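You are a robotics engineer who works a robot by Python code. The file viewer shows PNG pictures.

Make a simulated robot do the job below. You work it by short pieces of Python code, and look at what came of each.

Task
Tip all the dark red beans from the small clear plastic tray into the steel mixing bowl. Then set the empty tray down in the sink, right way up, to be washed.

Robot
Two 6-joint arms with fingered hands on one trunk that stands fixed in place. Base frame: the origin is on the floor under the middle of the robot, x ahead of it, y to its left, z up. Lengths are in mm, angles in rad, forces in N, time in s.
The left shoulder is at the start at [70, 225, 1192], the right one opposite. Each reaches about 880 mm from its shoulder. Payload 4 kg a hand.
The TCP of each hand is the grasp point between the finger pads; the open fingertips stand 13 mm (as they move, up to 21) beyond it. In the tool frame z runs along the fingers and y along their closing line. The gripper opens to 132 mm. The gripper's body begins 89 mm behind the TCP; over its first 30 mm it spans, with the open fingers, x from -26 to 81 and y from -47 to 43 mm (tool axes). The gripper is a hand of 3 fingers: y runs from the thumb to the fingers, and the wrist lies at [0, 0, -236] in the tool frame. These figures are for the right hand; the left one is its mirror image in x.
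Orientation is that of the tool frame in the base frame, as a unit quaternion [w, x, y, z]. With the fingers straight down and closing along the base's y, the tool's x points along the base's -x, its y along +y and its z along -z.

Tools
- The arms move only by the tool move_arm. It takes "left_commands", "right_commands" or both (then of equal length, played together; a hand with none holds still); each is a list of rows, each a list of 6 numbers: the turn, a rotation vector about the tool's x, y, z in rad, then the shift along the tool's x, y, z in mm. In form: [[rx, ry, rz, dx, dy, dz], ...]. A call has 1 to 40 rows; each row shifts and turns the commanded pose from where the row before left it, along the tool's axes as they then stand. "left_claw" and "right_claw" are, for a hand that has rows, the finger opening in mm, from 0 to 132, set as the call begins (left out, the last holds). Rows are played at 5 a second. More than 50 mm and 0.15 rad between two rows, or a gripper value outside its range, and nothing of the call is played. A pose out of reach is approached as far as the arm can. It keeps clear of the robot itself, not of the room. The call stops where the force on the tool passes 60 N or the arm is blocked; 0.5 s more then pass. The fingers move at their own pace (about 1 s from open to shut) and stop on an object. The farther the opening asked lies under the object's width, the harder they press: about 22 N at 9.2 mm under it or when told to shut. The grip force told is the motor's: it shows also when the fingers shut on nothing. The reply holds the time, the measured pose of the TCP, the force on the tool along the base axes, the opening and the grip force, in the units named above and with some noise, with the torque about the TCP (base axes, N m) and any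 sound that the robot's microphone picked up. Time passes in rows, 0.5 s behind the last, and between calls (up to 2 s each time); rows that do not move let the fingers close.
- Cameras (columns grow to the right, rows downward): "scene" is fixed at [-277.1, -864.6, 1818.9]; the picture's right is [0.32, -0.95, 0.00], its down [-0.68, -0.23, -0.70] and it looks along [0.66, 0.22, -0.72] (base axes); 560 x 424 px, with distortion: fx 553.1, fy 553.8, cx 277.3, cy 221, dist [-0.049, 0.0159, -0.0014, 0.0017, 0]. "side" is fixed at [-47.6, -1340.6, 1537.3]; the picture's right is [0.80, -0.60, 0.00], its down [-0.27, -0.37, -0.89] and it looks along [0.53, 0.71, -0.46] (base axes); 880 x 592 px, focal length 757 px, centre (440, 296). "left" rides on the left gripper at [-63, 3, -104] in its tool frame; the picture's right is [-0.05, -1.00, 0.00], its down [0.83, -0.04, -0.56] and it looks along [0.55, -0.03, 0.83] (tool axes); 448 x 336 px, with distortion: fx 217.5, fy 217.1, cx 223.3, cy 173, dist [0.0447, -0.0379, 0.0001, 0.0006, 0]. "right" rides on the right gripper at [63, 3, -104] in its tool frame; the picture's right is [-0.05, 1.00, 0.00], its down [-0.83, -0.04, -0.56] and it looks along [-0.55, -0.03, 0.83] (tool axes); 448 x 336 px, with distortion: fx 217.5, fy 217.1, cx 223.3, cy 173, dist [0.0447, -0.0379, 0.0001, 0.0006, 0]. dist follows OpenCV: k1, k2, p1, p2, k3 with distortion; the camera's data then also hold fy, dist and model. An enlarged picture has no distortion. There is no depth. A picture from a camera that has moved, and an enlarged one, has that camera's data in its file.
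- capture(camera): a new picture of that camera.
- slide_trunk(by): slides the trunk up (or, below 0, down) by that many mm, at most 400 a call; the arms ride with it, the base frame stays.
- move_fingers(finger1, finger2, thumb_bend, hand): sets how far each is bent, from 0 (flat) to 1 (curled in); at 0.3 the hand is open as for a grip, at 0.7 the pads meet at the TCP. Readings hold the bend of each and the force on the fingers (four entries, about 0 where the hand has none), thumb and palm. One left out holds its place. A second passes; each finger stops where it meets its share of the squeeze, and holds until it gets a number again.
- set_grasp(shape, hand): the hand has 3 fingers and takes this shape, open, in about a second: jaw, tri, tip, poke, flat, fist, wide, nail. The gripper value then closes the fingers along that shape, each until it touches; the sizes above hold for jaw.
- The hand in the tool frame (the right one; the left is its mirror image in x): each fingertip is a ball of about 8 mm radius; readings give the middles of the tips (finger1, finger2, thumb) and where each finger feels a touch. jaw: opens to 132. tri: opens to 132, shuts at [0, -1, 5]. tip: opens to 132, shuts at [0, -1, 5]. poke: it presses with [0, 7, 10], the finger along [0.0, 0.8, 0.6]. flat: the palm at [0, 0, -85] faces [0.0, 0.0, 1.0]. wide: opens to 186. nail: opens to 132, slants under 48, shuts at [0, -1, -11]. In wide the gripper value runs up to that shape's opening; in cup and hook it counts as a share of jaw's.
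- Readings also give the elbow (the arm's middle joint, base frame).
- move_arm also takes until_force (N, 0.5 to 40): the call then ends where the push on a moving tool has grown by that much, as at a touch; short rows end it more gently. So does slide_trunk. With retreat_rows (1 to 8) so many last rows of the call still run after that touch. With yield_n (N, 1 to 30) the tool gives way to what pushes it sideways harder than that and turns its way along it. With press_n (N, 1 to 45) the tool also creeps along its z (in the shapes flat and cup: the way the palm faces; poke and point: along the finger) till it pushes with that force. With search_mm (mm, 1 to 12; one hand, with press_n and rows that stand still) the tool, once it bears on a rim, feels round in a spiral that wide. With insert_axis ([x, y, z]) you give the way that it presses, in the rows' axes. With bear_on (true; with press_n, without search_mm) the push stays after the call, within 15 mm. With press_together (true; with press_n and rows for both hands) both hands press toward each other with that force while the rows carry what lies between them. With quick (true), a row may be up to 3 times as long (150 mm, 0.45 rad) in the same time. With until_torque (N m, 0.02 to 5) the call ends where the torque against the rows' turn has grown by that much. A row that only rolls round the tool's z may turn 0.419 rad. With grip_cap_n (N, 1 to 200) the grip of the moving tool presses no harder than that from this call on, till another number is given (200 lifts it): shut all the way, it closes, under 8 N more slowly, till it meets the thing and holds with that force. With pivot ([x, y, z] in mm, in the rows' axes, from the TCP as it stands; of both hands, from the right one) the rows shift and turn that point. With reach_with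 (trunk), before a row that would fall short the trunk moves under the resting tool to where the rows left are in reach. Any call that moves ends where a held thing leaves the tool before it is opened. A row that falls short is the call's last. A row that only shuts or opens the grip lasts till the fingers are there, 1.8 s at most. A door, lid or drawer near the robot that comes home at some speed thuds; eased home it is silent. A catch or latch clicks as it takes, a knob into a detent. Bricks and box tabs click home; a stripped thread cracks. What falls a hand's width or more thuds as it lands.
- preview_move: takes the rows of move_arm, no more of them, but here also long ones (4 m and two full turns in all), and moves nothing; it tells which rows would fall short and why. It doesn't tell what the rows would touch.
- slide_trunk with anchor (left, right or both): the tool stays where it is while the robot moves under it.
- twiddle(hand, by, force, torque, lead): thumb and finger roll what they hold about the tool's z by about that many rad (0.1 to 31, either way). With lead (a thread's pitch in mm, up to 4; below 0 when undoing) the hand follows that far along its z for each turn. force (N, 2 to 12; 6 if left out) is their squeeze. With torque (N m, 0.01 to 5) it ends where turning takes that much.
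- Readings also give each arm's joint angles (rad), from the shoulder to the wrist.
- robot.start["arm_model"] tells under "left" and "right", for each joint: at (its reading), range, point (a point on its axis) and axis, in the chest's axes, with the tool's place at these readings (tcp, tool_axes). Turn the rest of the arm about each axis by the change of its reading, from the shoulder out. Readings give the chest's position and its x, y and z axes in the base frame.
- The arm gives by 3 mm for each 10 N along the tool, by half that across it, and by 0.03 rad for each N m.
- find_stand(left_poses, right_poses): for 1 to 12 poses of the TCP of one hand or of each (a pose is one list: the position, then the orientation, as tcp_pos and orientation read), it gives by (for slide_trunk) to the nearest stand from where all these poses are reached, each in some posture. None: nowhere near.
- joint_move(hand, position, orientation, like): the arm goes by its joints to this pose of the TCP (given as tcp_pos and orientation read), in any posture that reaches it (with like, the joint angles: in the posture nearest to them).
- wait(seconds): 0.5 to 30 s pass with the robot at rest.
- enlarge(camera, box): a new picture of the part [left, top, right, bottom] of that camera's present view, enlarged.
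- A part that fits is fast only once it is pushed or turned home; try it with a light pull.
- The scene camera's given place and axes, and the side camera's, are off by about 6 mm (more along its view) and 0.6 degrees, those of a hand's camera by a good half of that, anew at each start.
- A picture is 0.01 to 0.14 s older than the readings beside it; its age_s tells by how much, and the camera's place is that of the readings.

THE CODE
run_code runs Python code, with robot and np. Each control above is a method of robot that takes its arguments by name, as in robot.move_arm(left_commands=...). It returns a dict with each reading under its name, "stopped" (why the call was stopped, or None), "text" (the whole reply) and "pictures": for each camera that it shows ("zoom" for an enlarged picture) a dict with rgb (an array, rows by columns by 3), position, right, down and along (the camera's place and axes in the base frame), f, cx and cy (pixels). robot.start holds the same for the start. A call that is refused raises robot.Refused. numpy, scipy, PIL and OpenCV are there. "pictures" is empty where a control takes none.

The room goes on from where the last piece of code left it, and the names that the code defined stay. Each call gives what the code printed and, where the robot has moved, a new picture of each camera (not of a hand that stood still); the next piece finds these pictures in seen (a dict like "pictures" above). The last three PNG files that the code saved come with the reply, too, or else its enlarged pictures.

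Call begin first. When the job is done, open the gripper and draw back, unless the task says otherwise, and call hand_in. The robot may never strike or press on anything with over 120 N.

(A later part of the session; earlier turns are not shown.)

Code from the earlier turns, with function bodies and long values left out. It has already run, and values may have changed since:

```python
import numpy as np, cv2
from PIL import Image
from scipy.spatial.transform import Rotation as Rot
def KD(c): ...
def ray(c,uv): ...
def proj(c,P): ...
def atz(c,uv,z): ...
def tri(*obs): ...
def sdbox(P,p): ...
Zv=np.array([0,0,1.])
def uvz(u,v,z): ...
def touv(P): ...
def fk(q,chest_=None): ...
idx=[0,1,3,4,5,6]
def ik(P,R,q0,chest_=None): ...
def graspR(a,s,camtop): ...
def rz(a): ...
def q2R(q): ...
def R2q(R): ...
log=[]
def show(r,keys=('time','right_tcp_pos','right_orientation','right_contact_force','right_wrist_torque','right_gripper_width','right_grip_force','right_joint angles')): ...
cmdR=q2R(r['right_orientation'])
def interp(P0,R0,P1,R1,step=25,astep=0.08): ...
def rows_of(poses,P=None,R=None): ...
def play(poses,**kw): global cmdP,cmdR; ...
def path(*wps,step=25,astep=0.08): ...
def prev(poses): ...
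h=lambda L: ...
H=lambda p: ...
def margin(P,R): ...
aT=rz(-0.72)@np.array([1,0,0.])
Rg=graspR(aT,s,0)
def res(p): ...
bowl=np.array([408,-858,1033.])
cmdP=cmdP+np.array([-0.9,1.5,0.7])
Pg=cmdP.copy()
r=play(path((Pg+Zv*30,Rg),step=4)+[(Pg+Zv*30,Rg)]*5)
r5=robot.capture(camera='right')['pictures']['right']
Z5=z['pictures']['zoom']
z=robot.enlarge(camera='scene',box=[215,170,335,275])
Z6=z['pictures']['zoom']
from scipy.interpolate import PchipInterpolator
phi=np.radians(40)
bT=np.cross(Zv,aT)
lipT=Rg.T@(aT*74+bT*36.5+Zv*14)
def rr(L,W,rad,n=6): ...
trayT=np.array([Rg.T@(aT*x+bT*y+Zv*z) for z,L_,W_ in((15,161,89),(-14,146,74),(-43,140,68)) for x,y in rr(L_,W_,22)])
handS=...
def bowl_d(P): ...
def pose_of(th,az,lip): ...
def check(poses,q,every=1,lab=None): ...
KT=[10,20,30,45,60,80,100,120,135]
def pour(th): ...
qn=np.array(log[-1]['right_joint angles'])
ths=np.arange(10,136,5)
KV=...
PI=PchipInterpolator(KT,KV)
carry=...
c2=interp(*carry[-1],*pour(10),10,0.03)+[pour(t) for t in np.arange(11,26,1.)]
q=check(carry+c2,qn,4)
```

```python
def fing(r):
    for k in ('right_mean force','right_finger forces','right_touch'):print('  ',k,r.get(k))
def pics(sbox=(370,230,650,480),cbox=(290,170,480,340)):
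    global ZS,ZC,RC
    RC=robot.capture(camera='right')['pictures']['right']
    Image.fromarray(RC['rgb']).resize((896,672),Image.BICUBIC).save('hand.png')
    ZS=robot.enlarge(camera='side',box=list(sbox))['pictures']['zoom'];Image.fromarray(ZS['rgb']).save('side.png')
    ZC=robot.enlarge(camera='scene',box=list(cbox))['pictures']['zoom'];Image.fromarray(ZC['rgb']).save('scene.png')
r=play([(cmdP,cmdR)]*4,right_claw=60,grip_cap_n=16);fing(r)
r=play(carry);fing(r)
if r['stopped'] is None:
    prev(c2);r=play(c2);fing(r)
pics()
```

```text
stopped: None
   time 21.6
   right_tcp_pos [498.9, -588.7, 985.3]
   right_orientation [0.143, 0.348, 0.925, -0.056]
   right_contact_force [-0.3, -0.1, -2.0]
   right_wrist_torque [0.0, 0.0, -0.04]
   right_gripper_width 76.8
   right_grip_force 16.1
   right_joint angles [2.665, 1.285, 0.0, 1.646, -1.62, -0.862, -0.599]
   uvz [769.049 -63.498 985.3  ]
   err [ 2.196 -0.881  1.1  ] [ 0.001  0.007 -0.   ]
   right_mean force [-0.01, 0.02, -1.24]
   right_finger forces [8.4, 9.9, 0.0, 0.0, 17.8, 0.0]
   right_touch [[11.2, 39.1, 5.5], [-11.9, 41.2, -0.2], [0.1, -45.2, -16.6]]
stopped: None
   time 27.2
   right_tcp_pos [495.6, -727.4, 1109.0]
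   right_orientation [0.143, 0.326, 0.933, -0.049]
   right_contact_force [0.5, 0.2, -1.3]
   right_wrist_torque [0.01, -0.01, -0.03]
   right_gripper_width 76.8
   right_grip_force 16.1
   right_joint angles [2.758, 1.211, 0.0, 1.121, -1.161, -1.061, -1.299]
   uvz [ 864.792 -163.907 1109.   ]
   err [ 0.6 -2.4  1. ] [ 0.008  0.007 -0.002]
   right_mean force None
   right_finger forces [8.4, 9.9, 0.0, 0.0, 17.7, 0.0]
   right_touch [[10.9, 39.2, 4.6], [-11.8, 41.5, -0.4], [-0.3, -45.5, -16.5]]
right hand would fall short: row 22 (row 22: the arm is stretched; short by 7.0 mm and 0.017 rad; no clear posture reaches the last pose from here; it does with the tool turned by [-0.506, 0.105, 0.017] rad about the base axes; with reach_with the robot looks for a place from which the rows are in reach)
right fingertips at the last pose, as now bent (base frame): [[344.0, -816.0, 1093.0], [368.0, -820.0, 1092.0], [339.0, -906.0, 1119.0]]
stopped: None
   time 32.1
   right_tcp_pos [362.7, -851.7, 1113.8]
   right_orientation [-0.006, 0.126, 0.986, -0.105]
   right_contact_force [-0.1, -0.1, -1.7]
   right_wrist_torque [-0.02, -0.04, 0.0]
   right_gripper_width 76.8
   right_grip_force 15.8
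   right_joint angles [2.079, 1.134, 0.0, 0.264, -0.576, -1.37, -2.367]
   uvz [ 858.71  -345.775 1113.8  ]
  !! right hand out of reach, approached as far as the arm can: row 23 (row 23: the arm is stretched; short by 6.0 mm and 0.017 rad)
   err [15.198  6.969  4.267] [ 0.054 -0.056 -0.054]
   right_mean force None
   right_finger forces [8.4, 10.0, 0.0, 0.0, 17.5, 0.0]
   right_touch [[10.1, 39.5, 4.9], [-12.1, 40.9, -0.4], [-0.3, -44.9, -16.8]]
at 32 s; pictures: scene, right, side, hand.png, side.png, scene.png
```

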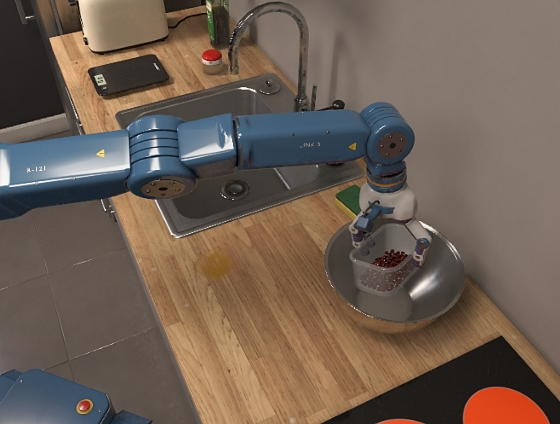

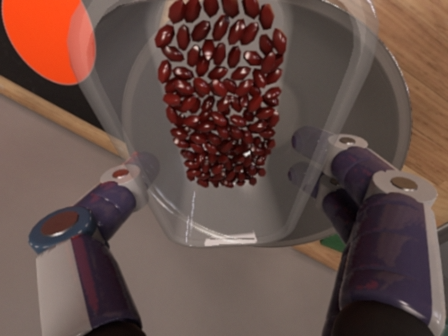

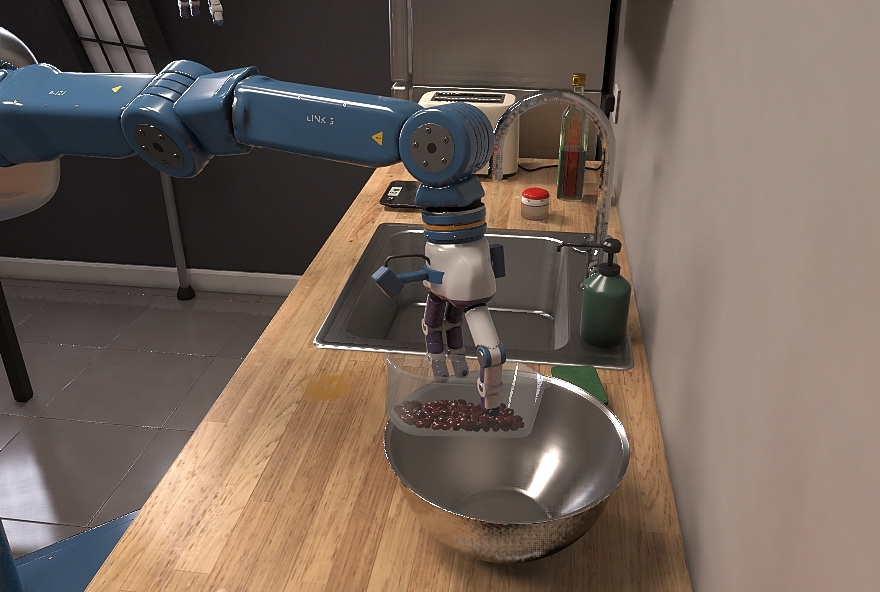

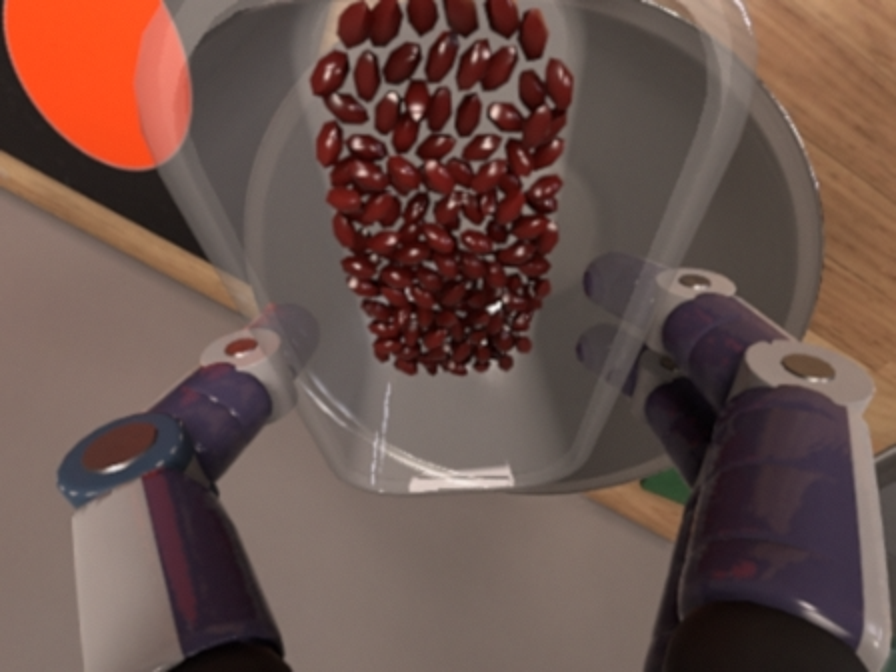

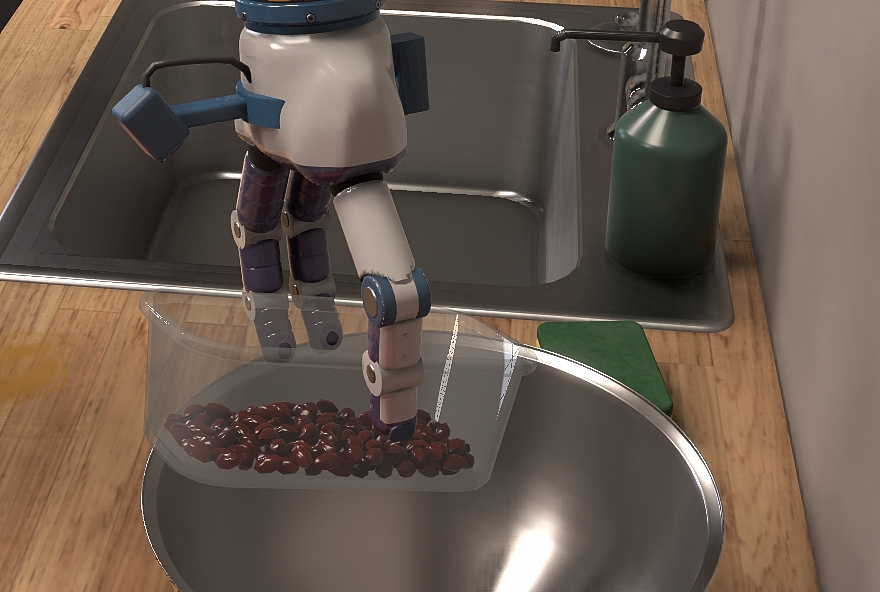

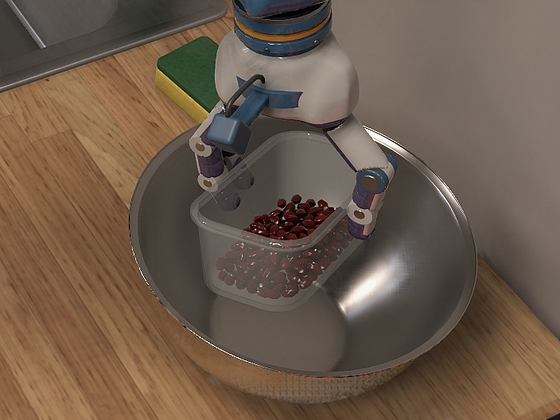

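```python
import re,ast
def tipsof(row):
    t=robot.preview_move(right_commands=[row])['text']
    l=[x for x in t.split('\n') if 'fingertips at the last pose' in x][0]
    return np.array(ast.literal_eval(l[l.index('[['):]))
def getcmd():
    T0=tipsof([0,0,0,0,0,0.]);cols=[]
    for k in (0,1):
        row=[0.]*6;row[3+k]=1000.;cols.append((tipsof(row)-T0).mean(0)/1000)
    R=np.stack(cols+[np.cross(*cols)],1);u,_,vt=np.linalg.svd(R);R=u@vt
    return (T0-np.array(log[-1]['right_fingertips'])@R.T).mean(0),R
Pc,Rc=getcmd()
Pm=np.array(log[-1]['right_tcp_pos']);Rm=q2R(log[-1]['right_orientation'])
print(Pc,Pm,Rot.from_matrix(Rc@Rm.T).as_rotvec())
for i in (21,22,23,25):print(i,c2[i][0],Rot.from_matrix(Rc@c2[i][1].T).as_rotvec())
qn=np.array(log[-1]['right_joint angles']);print(fk(qn)[0]-Pm, log[-1]['chest position'],log[-1]['chest axes'])
print('lip',Pm+Rm@lipT,'tilt',np.degrees(np.arccos((Rm@Rg.T)[2,2])))
```

```text
[ 362.096 -848.228 1113.602] [ 362.7 -851.7 1113.8] [-0.026 -0.013  0.001]
21 [ 359.778 -849.451 1113.525] [-0.002 -0.006  0.007]
22 [ 356.359 -851.962 1112.662] [ 0.005 -0.022 -0.008]
23 [ 353.155 -854.345 1111.693] [ 0.012 -0.038 -0.023]
25 [ 347.502 -858.669 1109.533] [ 0.028 -0.07  -0.052]
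[0.679 1.08  3.199] [24.9, -0.1, 1294.8] [[0.9998, 0.0, -0.0191], [0.0, 1.0, 0.0003], [0.0191, -0.0003, 0.9998]]
lip [ 443.69  -837.803 1097.933] tilt 20.848747704491128
at 32 s; pictures: scene, side
```

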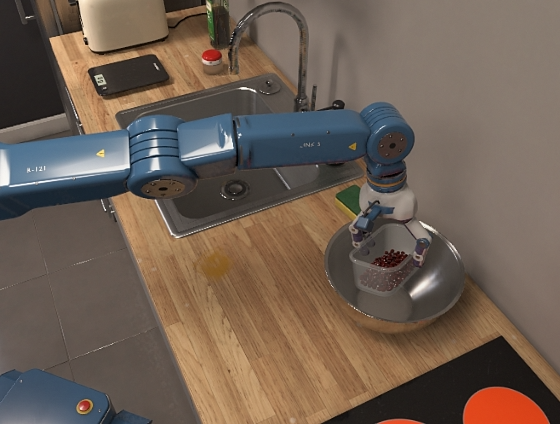

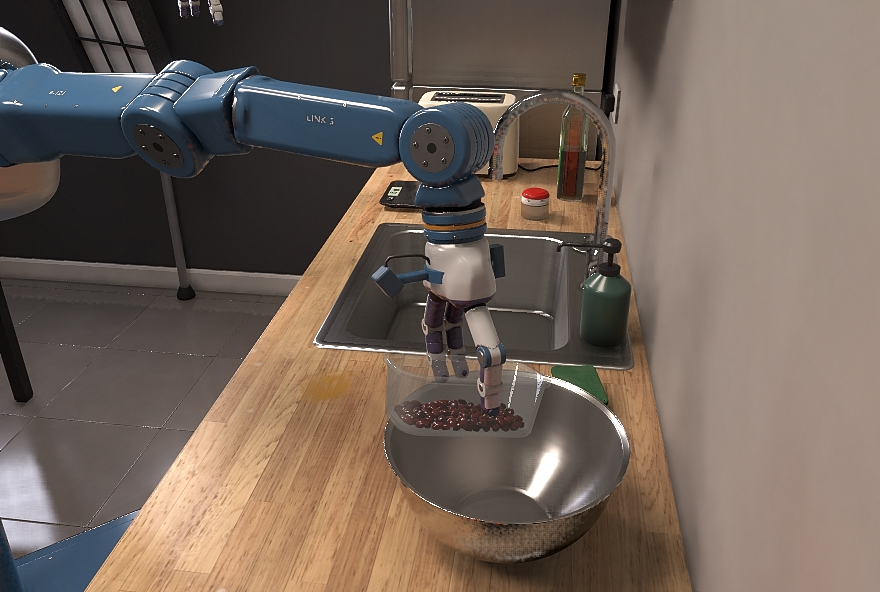

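```python
cmdP,cmdR=Pc,Rc
KV=np.array([(12,510,-805,1118),(22,440,-822,1100),(30,410,-828,1076),(39,398,-838,1042),(45,396,-846,1024),(51,398,-850,1022),(56,400,-850,1037),(60,400,-850,1066),(65,400,-848,1096)],float)
PI=PchipInterpolator(KT,KV)
p1=interp(cmdP,cmdR,*pour(23),5,0.02)+[pour(t) for t in np.arange(24,53,1.)]
print(len(p1))
q=check(p1,qn,4)
def ok(poses):
    t=robot.preview_move(right_commands=rows_of(poses))['text'];print(t.split('\n')[0]);return t.startswith('every row')
ok(interp(cmdP,cmdR,*pour(23),20,0.1)+[pour(t) for t in np.arange(26,131,3.)])
if ok(p1):
    r=play(p1);fing(r);pics()
```

```text
33
0  [ 359. -846. 1113.] [ 2.49  1.22  0.6  -1.02 -1.28 -2.18] e0.0 tray 48 hand 71 arm 262 wrist [ 818. -300. 1343.] elbow [ 505. -241. 1363.]
4  [ 345. -841. 1111.] [ 2.72  1.3   0.74 -1.3  -1.33 -2.12] e0.0 tray 43 hand 60 arm 258 wrist [ 808. -297. 1339.] elbow [ 491. -267. 1360.]
8  [ 336. -847. 1106.] [ 2.72  1.31  0.76 -1.38 -1.33 -2.15] e0.0 tray 37 hand 52 arm 250 wrist [ 807. -294. 1331.] elbow [ 490. -269. 1357.]
12  [ 333. -852. 1102.] [ 2.68  1.3   0.78 -1.41 -1.31 -2.17] e0.0 tray 33 hand 46 arm 241 wrist [ 809. -286. 1322.] elbow [ 493. -265. 1357.]
16  [ 332. -857. 1097.] [ 2.63  1.29  0.79 -1.44 -1.28 -2.18] e0.0 tray 28 hand 41 arm 231 wrist [ 811. -277. 1312.] elbow [ 496. -261. 1357.]
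20  [ 332. -861. 1093.] [ 2.58  1.27  0.81 -1.47 -1.25 -2.18] e0.0 tray 25 hand 37 arm 219 wrist [ 812. -266. 1301.] elbow [ 499. -256. 1357.]
24  [ 333. -864. 1089.] [ 2.53  1.26  0.84 -1.5  -1.23 -2.17] e0.0 tray 23 hand 34 arm 208 wrist [ 813. -255. 1290.] elbow [ 502. -250. 1358.]
28  [ 336. -866. 1087.] [ 2.48  1.24  0.86 -1.54 -1.21 -2.14] e0.0 tray 23 hand 33 arm 197 wrist [ 814. -242. 1279.] elbow [ 505. -244. 1359.]
32  [ 339. -868. 1086.] [ 2.44  1.22  0.88 -1.58 -1.19 -2.11] e0.0 tray 24 hand 33 arm 185 wrist [ 814. -229. 1268.] elbow [ 508. -237. 1359.]
every row is in reach
every row is in reach
stopped: None
   time 40.0
   right_tcp_pos [339.3, -868.3, 1085.5]
   right_orientation [-0.191, -0.06, 0.94, -0.277]
   right_contact_force [0.1, 0.2, -1.6]
   right_wrist_torque [0.02, -0.05, 0.0]
   right_gripper_width 76.8
   right_grip_force 16.2
   right_joint angles [2.4, 1.197, 0.0, 0.86, -1.545, -1.194, -2.124]
   uvz [ 853.902 -374.059 1085.5  ]
   err [ 0.618 -0.152 -0.148] [ 0.008  0.009 -0.006]
   right_mean force None
   right_finger forces [8.5, 10.0, 0.0, 0.0, 17.3, 0.0]
   right_touch [[11.0, 39.1, 4.7], [-12.3, 40.8, -0.2], [0.3, -45.2, -17.1]]
at 40 s; pictures: scene, right, side, hand.png, side.png, scene.png
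```

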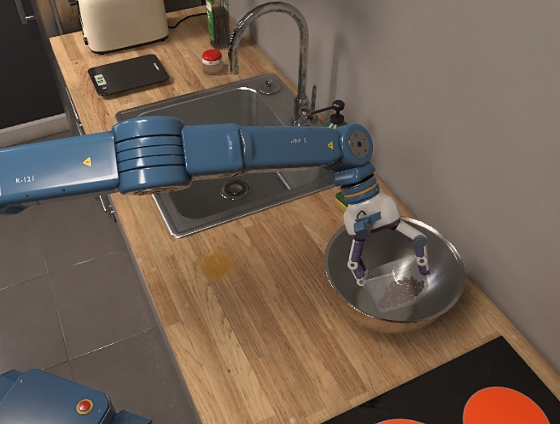

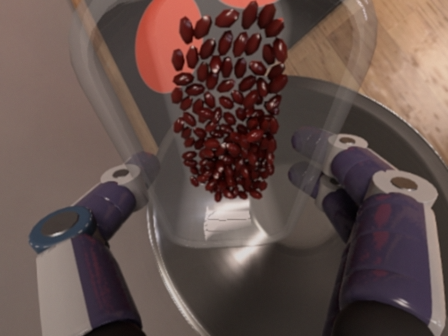

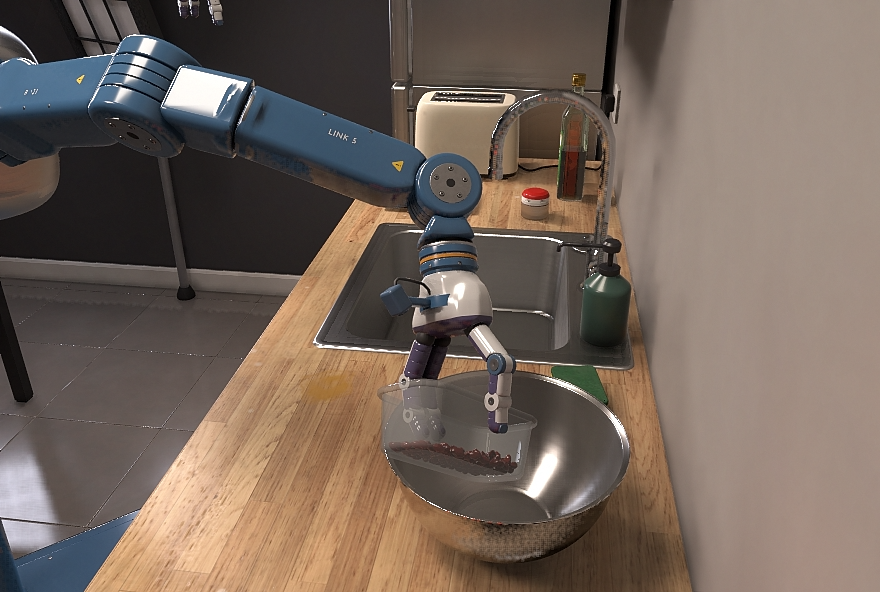

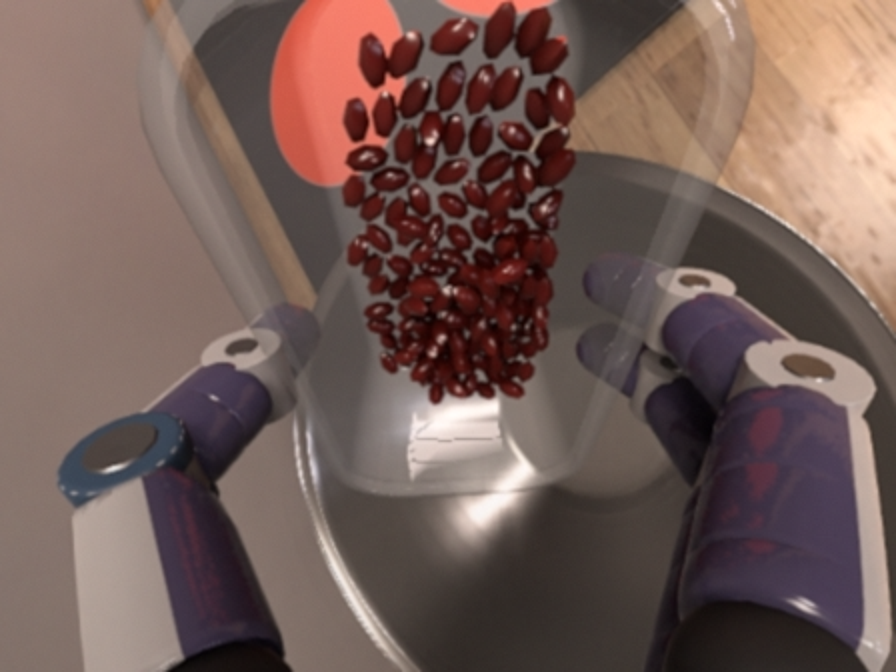

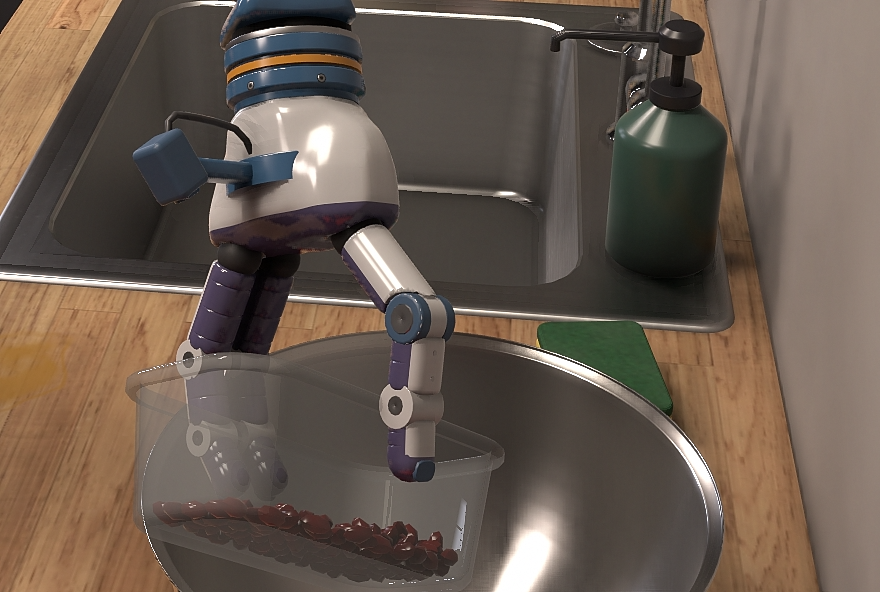

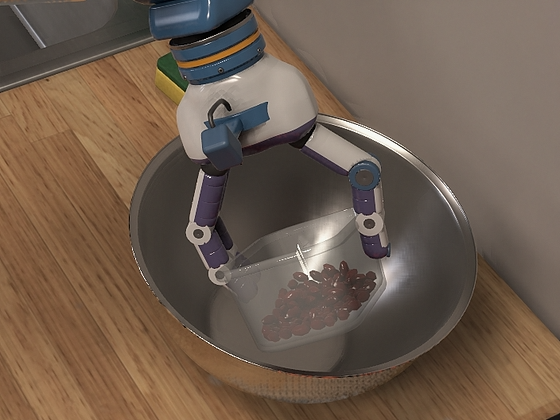

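```python
lipT2=Rg.T@(aT*79+bT*22+Zv*14)
def pose2(th,az,ph,lip):
    Y=rz(np.radians(az-ph)+0.72);d=np.array([np.cos(np.radians(az)),np.sin(np.radians(az)),0])
    R=Rot.from_rotvec(np.cross(Zv,d)*np.radians(th)).as_matrix()@Y@Rg
    return np.array(lip)-R@lipT2,R
print('now lip2',cmdP+cmdR@lipT2,PI(52))
KT2=[52,60,70,80,90,100,110,120,130,140,150]
l0=cmdP+cmdR@lipT2
KV2=np.array([(PI(52)[0],40,*l0),(54,32,404,-850,1028),(64,24,402,-856,1020),(69,20,402,-862,1016),(72,20,402,-866,1018),(73,20,402,-868,1028),(74,20,402,-868,1043),(75,20,402,-866,1062),(76,20,404,-862,1082),(77,20,406,-856,1102),(78,20,408,-850,1120)],float)
PI2=PchipInterpolator(KT2,KV2)
def pour2(th): v=PI2(th);return pose2(th,v[0],v[1],v[2:])
qn=np.array(log[-1]['right_joint angles'])
ths=np.arange(52,151,4.);q=check([pour2(t) for t in ths],qn,1,ths)
ok([pour2(t) for t in np.arange(53,150,2.5)])
```

```text
now lip2 [ 403.728 -855.16  1035.436] [  42.055  396.645 -842.262 1031.109]
0 52 [ 339. -868. 1086.] [ 2.44  1.22  0.88 -1.58 -1.19 -2.11] e0.0 tray 24 hand 33 arm 185 wrist [ 814. -229. 1268.] elbow [ 508. -237. 1359.]
1 56 [ 347. -874. 1088.] [ 2.45  1.22  0.92 -1.67 -1.17 -2.22] e0.0 tray 31 hand 38 arm 179 wrist [ 811. -222. 1262.] elbow [ 507. -239. 1359.]
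2 60 [ 355. -878. 1089.] [ 2.45  1.22  0.95 -1.74 -1.14 -2.3 ] e0.0 tray 38 hand 43 arm 172 wrist [ 808. -214. 1255.] elbow [ 508. -239. 1359.]
3 64 [ 363. -883. 1090.] [ 2.42  1.21  0.98 -1.81 -1.11 -2.36] e0.0 tray 42 hand 49 arm 164 wrist [ 806. -207. 1246.] elbow [ 509. -236. 1359.]
4 68 [ 370. -887. 1091.] [ 2.4   1.2   1.   -1.88 -1.08 -2.4 ] e0.0 tray 46 hand 53 arm 154 wrist [ 804. -200. 1236.] elbow [ 511. -233. 1358.]
5 72 [ 376. -888. 1092.] [ 2.37  1.19  1.03 -1.95 -1.07 -2.39] e0.0 tray 49 hand 58 arm 145 wrist [ 800. -190. 1225.] elbow [ 513. -229. 1358.]
6 76 [ 382. -888. 1093.] [ 2.33  1.17  1.05 -2.02 -1.08 -2.37] e0.0 tray 51 hand 63 arm 135 wrist [ 797. -181. 1213.] elbow [ 516. -223. 1357.]
7 80 [ 386. -886. 1094.] [ 2.31  1.17  1.09 -2.1  -1.1  -2.31] e0.0 tray 51 hand 64 arm 125 wrist [ 791. -172. 1201.] elbow [ 517. -220. 1356.]
8 84 [ 389. -883. 1096.] [ 2.3   1.17  1.13 -2.2  -1.13 -2.25] e0.0 tray 52 hand 57 arm 116 wrist [ 784. -165. 1188.] elbow [ 518. -220. 1355.]
9 88 [ 391. -879. 1099.] [ 2.28  1.16  1.17 -2.29 -1.17 -2.18] e0.0 tray 54 hand 50 arm 108 wrist [ 776. -158. 1175.] elbow [ 519. -218. 1353.]
10 92 [ 393. -875. 1101.] [ 2.24  1.15  1.19 -2.34 -1.21 -2.12] e0.0 tray 56 hand 43 arm 102 wrist [ 770. -151. 1162.] elbow [ 521. -212. 1352.]
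11 96 [ 394. -871. 1106.] [ 2.2   1.13  1.21 -2.38 -1.25 -2.06] e0.0 tray 60 hand 38 arm 97 wrist [ 765. -144. 1151.] elbow [ 524. -205. 1350.]
12 100 [ 396. -866. 1111.] [ 2.16  1.11  1.22 -2.42 -1.3  -2.01] e0.0 tray 64 hand 33 arm 93 wrist [ 761. -138. 1139.] elbow [ 527. -198. 1348.]
13 104 [ 398. -860. 1116.] [ 2.12  1.08  1.23 -2.45 -1.35 -1.97] e0.0 tray 69 hand 29 arm 90 wrist [ 756. -133. 1128.] elbow [ 530. -191. 1346.]
14 108 [ 399. -855. 1122.] [ 2.08  1.06  1.24 -2.48 -1.41 -1.93] e0.0 tray 75 hand 26 arm 88 wrist [ 752. -128. 1118.] elbow [ 533. -184. 1343.]
15 112 [ 401. -849. 1128.] [ 2.04  1.04  1.24 -2.5  -1.46 -1.9 ] e0.0 tray 82 hand 23 arm 86 wrist [ 748. -125. 1107.] elbow [ 536. -177. 1339.]
16 116 [ 402. -843. 1134.] [ 2.01  1.03  1.24 -2.53 -1.51 -1.87] e0.0 tray 89 hand 21 arm 84 wrist [ 744. -122. 1097.] elbow [ 538. -170. 1335.]
17 120 [ 403. -837. 1140.] [ 1.97  1.01  1.24 -2.54 -1.56 -1.84] e0.0 tray 93 hand 19 arm 83 wrist [ 741. -121. 1087.] elbow [ 540. -164. 1331.]
18 124 [ 405. -830. 1146.] [ 1.93  0.99  1.23 -2.56 -1.61 -1.82] e0.0 tray 96 hand 18 arm 82 wrist [ 738. -119. 1077.] elbow [ 542. -157. 1325.]
19 128 [ 407. -823. 1151.] [ 1.88  0.97  1.22 -2.57 -1.66 -1.8 ] e0.0 tray 100 hand 16 arm 80 wrist [ 736. -119. 1067.] elbow [ 544. -150. 1319.]
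20 132 [ 409. -816. 1156.] [ 1.84  0.95  1.2  -2.58 -1.71 -1.78] e0.0 tray 104 hand 15 arm 79 wrist [ 735. -119. 1057.] elbow [ 546. -143. 1312.]
21 136 [ 410. -809. 1161.] [ 1.79  0.93  1.18 -2.59 -1.76 -1.76] e0.0 tray 108 hand 14 arm 77 wrist [ 734. -120. 1047.] elbow [ 547. -137. 1305.]
22 140 [ 412. -802. 1165.] [ 1.75  0.91  1.15 -2.59 -1.8  -1.75] e0.0 tray 111 hand 13 arm 75 wrist [ 733. -122. 1037.] elbow [ 548. -132. 1296.]
23 144 [ 413. -796. 1169.] [ 1.7   0.9   1.12 -2.59 -1.84 -1.74] e0.0 tray 115 hand 11 arm 73 wrist [ 733. -125. 1027.] elbow [ 548. -127. 1287.]
24 148 [ 414. -789. 1172.] [ 1.64  0.88  1.08 -2.59 -1.88 -1.73] e0.0 tray 118 hand 9 arm 70 wrist [ 734. -130. 1018.] elbow [ 548. -122. 1276.]
every row is in reach
at 40 s; pictures: scene, side
```

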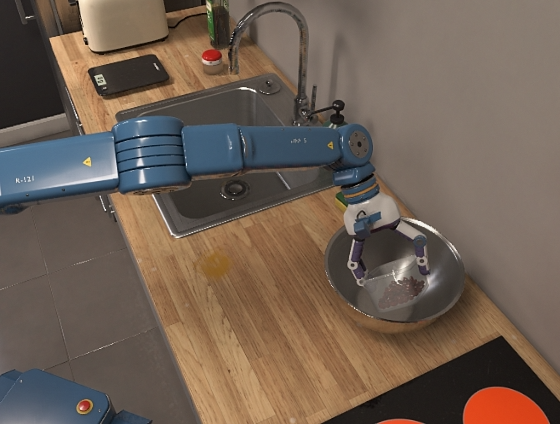

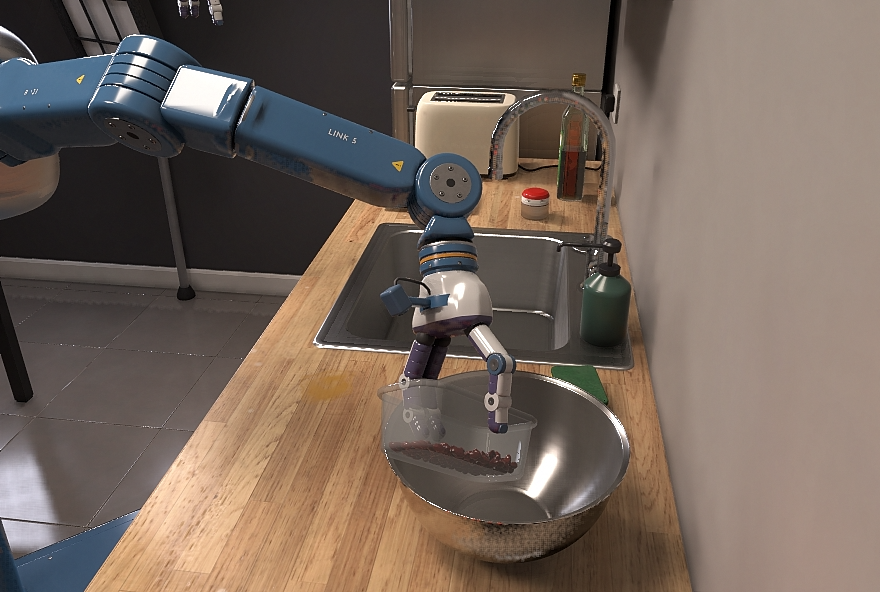

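```python
KV2[1,4]=1022;KV2[2,4]=1008;KV2[3,4]=1004;KV2[4,4]=1010;KV2[5,4]=1025
PI2=PchipInterpolator(KT2,KV2)
p2=[pour2(t) for t in np.arange(52.5,70.1,0.5)]
check(p2,qn,8)
if ok(p2):
    r=play(p2);fing(r);pics(sbox=(360,300,650,570))
```

```text
0  [ 340. -869. 1085.] [ 2.44  1.22  0.89 -1.59 -1.19 -2.13] e0.0 tray 24 hand 33 arm 184 wrist [ 813. -229. 1267.] elbow [ 508. -237. 1359.]
8  [ 348. -874. 1084.] [ 2.44  1.22  0.92 -1.67 -1.15 -2.23] e0.0 tray 29 hand 36 arm 175 wrist [ 810. -221. 1258.] elbow [ 508. -238. 1358.]
16  [ 356. -879. 1083.] [ 2.42  1.21  0.95 -1.74 -1.12 -2.3 ] e0.0 tray 34 hand 40 arm 165 wrist [ 808. -213. 1248.] elbow [ 509. -236. 1358.]
24  [ 364. -883. 1081.] [ 2.38  1.2   0.97 -1.8  -1.08 -2.35] e0.0 tray 38 hand 43 arm 153 wrist [ 806. -206. 1236.] elbow [ 512. -231. 1357.]
32  [ 371. -887. 1079.] [ 2.34  1.19  0.99 -1.86 -1.05 -2.38] e0.0 tray 40 hand 47 arm 142 wrist [ 803. -198. 1223.] elbow [ 514. -227. 1355.]
35  [ 373. -887. 1079.] [ 2.33  1.18  1.   -1.89 -1.04 -2.37] e0.0 tray 42 hand 48 arm 138 wrist [ 802. -195. 1219.] elbow [ 515. -225. 1355.]
every row is in reach
stopped: None
   time 47.4
   right_tcp_pos [373.6, -888.5, 1078.5]
   right_orientation [-0.29, -0.338, 0.827, -0.344]
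   right_contact_force [0.0, 0.1, -1.2]
   right_wrist_torque [0.0, -0.04, -0.02]
   right_gripper_width 76.8
   right_grip_force 16.0
   right_joint angles [2.309, 1.171, 0.0, 0.986, -1.857, -1.044, -2.386]
   uvz [ 892.439 -364.089 1078.5  ]
   err [ 0.346 -1.015 -0.938] [ 0.008  0.007 -0.009]
   right_mean force None
   right_finger forces [8.4, 9.9, 0.0, 0.0, 17.3, 0.0]
   right_touch [[11.7, 38.9, 5.8], [-11.4, 40.9, 0.4], [0.0, -44.9, -17.5]]
at 48 s; pictures: scene, right, side, hand.png, side.png, scene.png
```

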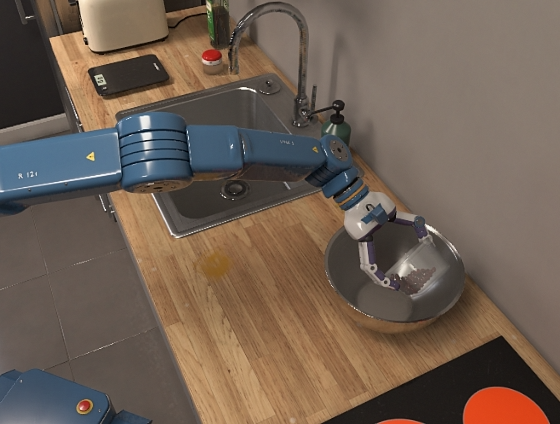

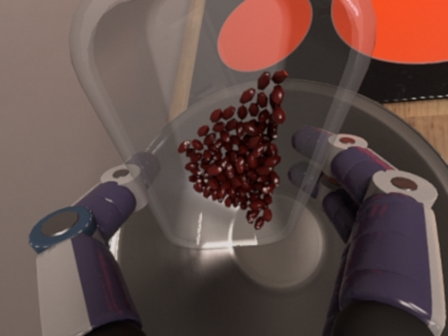

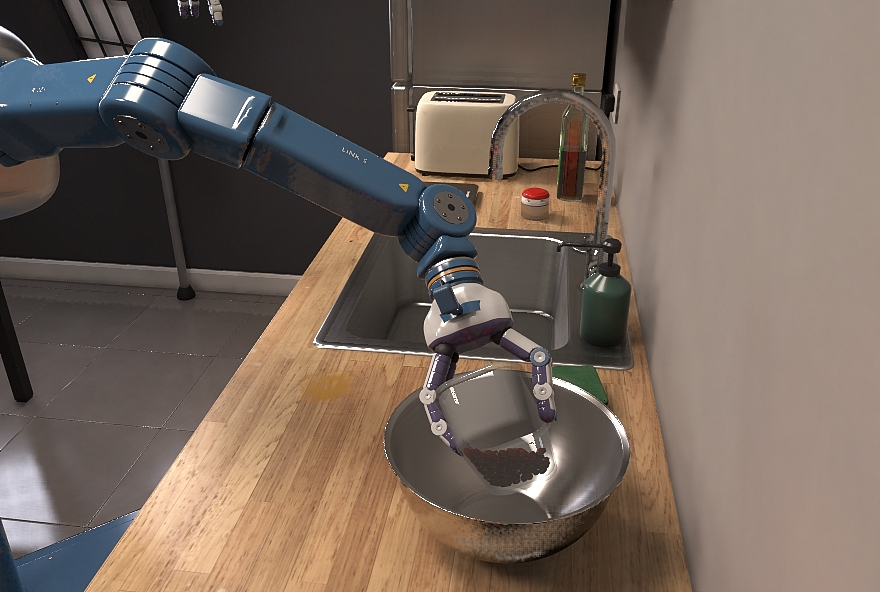

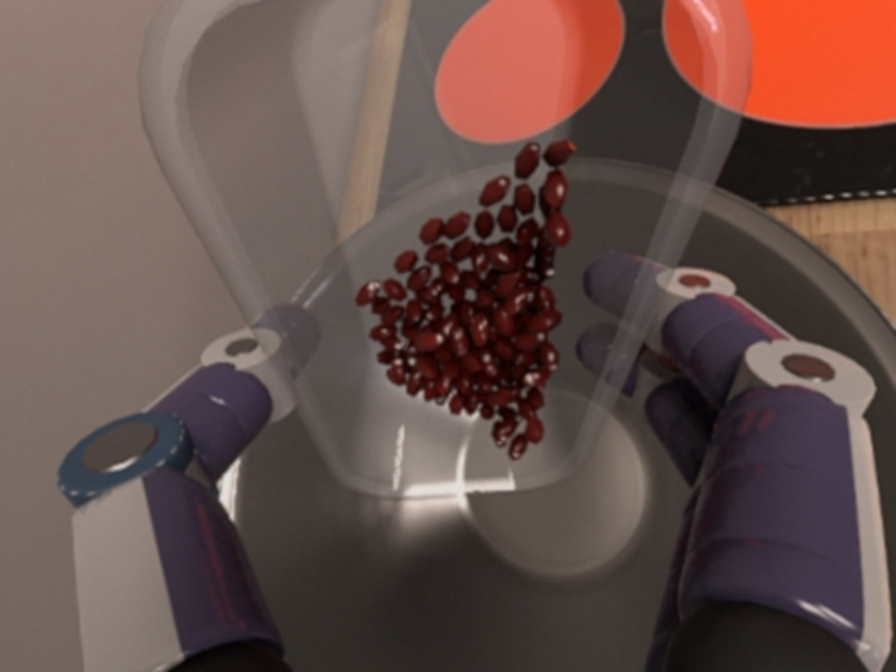

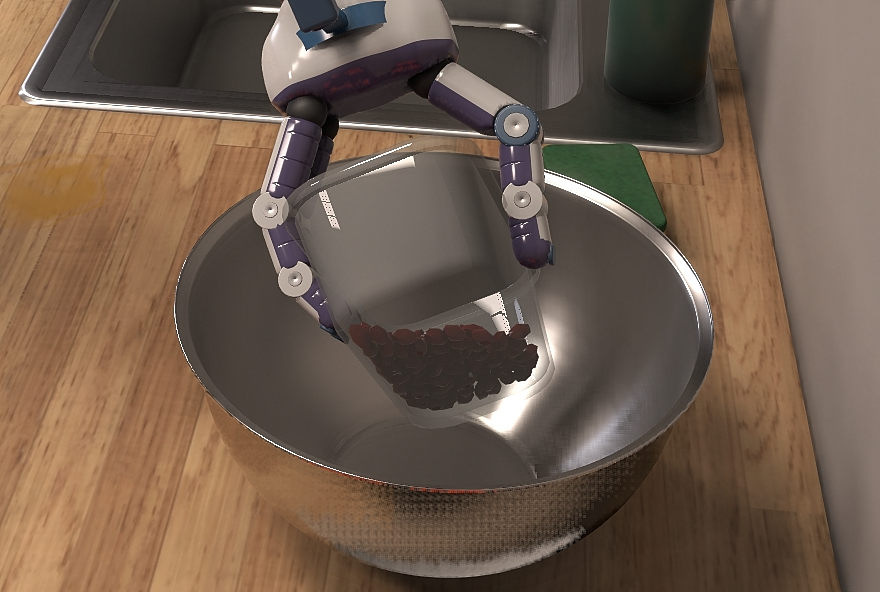

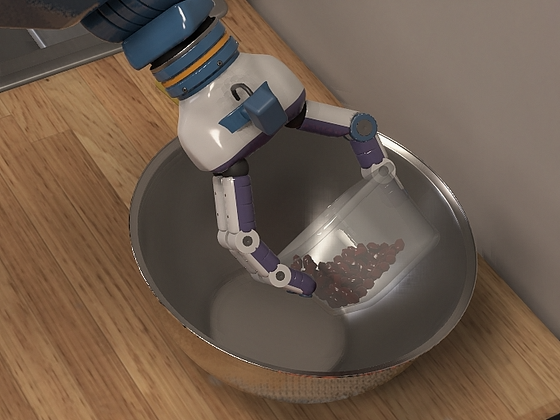

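```python
p3=[pour2(t) for t in np.arange(70.5,90.1,0.5)]
check(p3,np.array(log[-1]['right_joint angles']),13)
if ok(p3):
    r=play(p3);fing(r);pics(sbox=(360,300,650,570))
```

```text
0  [ 374. -888. 1080.] [ 2.32  1.18  1.01 -1.9  -1.04 -2.37] e0.0 tray 42 hand 49 arm 136 wrist [ 802. -194. 1217.] elbow [ 516. -225. 1355.]
13  [ 383. -887. 1081.] [ 2.26  1.15  1.04 -2.01 -1.05 -2.33] e0.0 tray 48 hand 56 arm 120 wrist [ 796. -179. 1198.] elbow [ 520. -215. 1353.]
26  [ 388. -883. 1085.] [ 2.24  1.15  1.11 -2.17 -1.1  -2.22] e0.0 tray 49 hand 49 arm 107 wrist [ 785. -166. 1178.] elbow [ 521. -213. 1352.]
39  [ 392. -877. 1092.] [ 2.22  1.14  1.17 -2.3  -1.17 -2.12] e0.0 tray 53 hand 39 arm 98 wrist [ 773. -155. 1160.] elbow [ 523. -210. 1350.]
every row is in reach
stopped: None
   time 56.2
   right_tcp_pos [391.1, -877.5, 1092.1]
   right_orientation [-0.388, -0.384, 0.707, -0.451]
   right_contact_force [-0.3, 0.6, -1.3]
   right_wrist_torque [0.0, -0.03, -0.01]
   right_gripper_width 76.7
   right_grip_force 16.1
   right_joint angles [2.213, 1.134, 0.0, 1.164, -2.283, -1.171, -2.126]
   uvz [ 897.036 -343.937 1092.1  ]
   err [-0.538 -0.146  0.34 ] [ 0.003  0.002 -0.009]
   right_mean force None
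   right_finger forces [8.2, 10.0, 0.0, 0.0, 17.3, 0.0]
   right_touch [[10.3, 38.8, 4.8], [-11.6, 40.9, -0.4], [-0.3, -45.1, -17.4]]
at 56 s; pictures: scene, right, side, hand.png, side.png, scene.png
```

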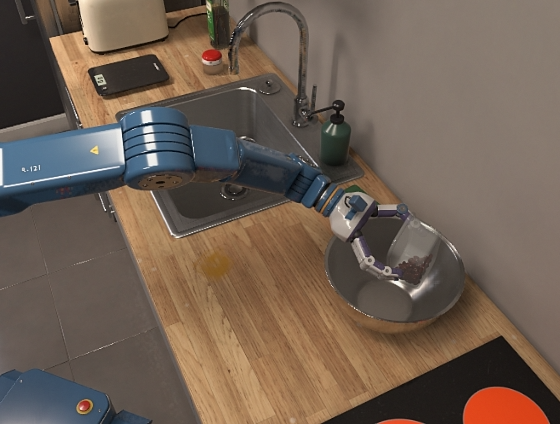

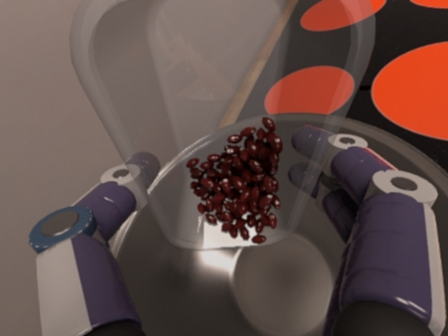

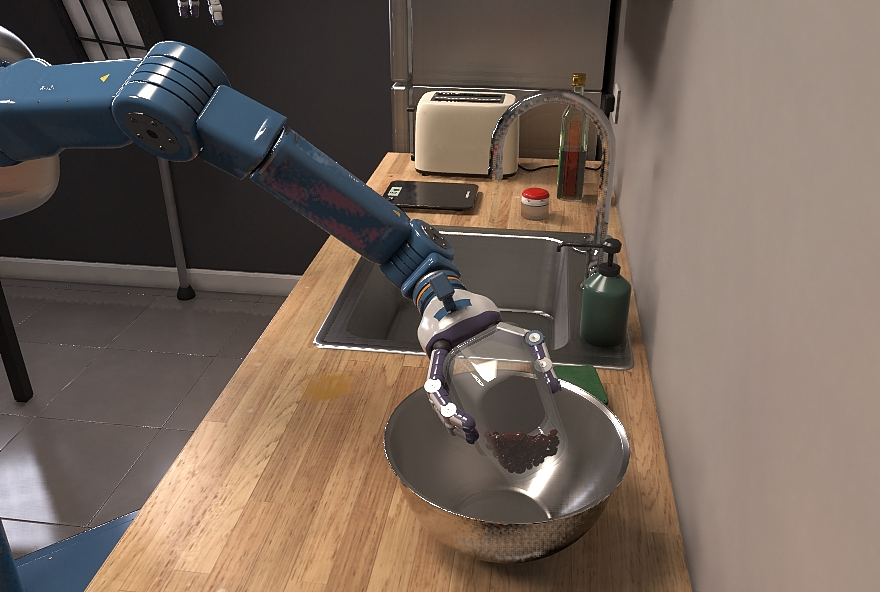

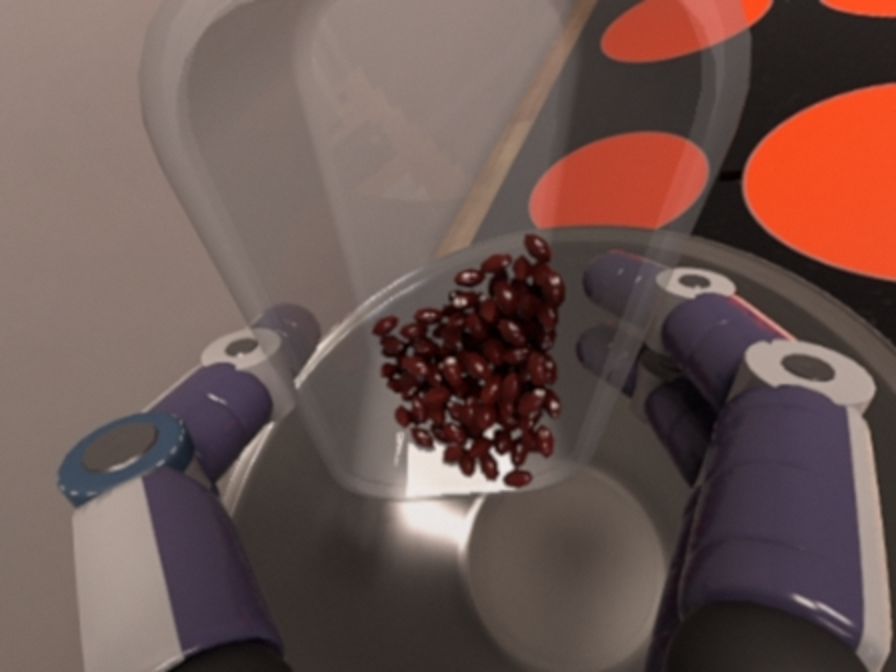

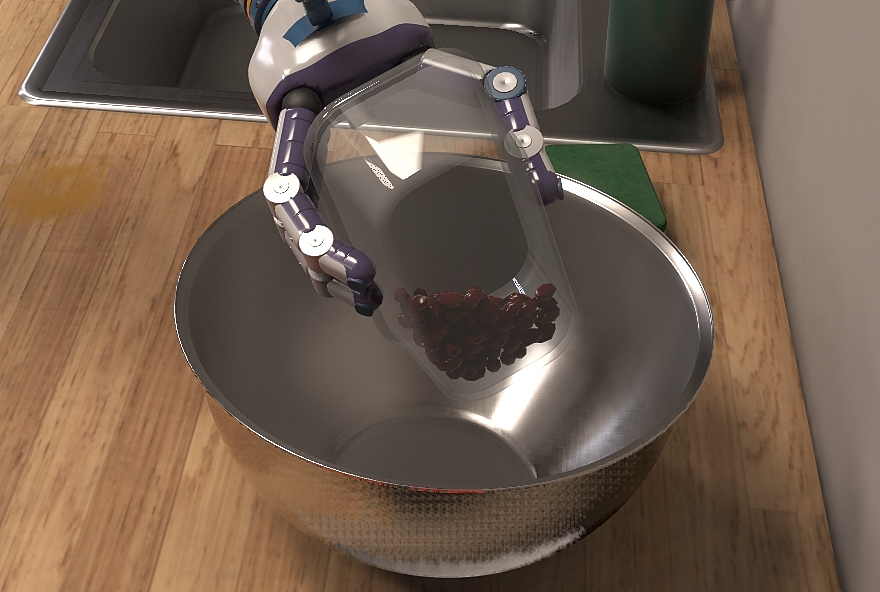

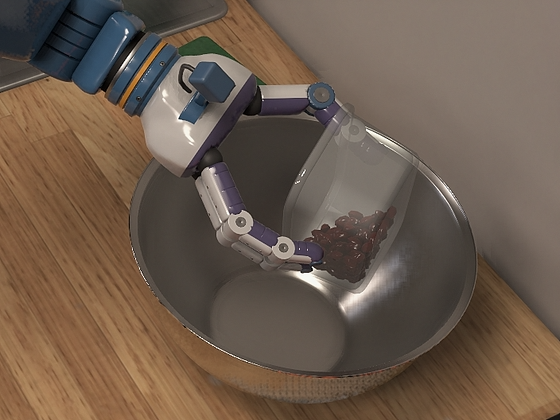

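```python
p4=[pour2(t) for t in np.arange(90.4,106.1,0.4)]
check(p4,np.array(log[-1]['right_joint angles']),13)
if ok(p4):
    r=play(p4);fing(r);pics(sbox=(360,300,650,570))
```

```text
0  [ 392. -877. 1092.] [ 2.22  1.14  1.17 -2.3  -1.17 -2.12] e0.0 tray 53 hand 38 arm 97 wrist [ 772. -154. 1159.] elbow [ 523. -209. 1350.]
13  [ 394. -871. 1100.] [ 2.18  1.12  1.2  -2.37 -1.24 -2.05] e0.0 tray 58 hand 33 arm 93 wrist [ 766. -145. 1147.] elbow [ 526. -202. 1349.]
26  [ 396. -865. 1109.] [ 2.14  1.1   1.22 -2.42 -1.31 -2.  ] e0.0 tray 64 hand 30 arm 91 wrist [ 760. -137. 1134.] elbow [ 529. -195. 1347.]
39  [ 398. -857. 1118.] [ 2.1   1.07  1.23 -2.46 -1.38 -1.95] e0.0 tray 71 hand 26 arm 89 wrist [ 754. -130. 1122.] elbow [ 532. -187. 1344.]
every row is in reach
stopped: None
   time 64.5
   right_tcp_pos [399.6, -857.5, 1117.3]
   right_orientation [-0.455, -0.359, 0.618, -0.531]
   right_contact_force [-0.2, -0.2, -1.1]
   right_wrist_torque [0.04, 0.03, 0.0]
   right_gripper_width 76.7
   right_grip_force 16.2
   right_joint angles [2.096, 1.068, 0.0, 1.232, -2.456, -1.375, -1.946]
   uvz [ 888.904 -323.784 1117.3  ]
   err [ 1.125 -0.001 -0.725] [ 0.005 -0.002 -0.002]
   right_mean force None
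   right_finger forces [8.1, 10.0, 0.0, 0.0, 17.2, 0.0]
   right_touch [[10.2, 39.0, 5.3], [-12.1, 40.4, 0.4], [0.5, -45.5, -16.8]]
at 64 s; pictures: scene, right, side, hand.png, side.png, scene.png
```

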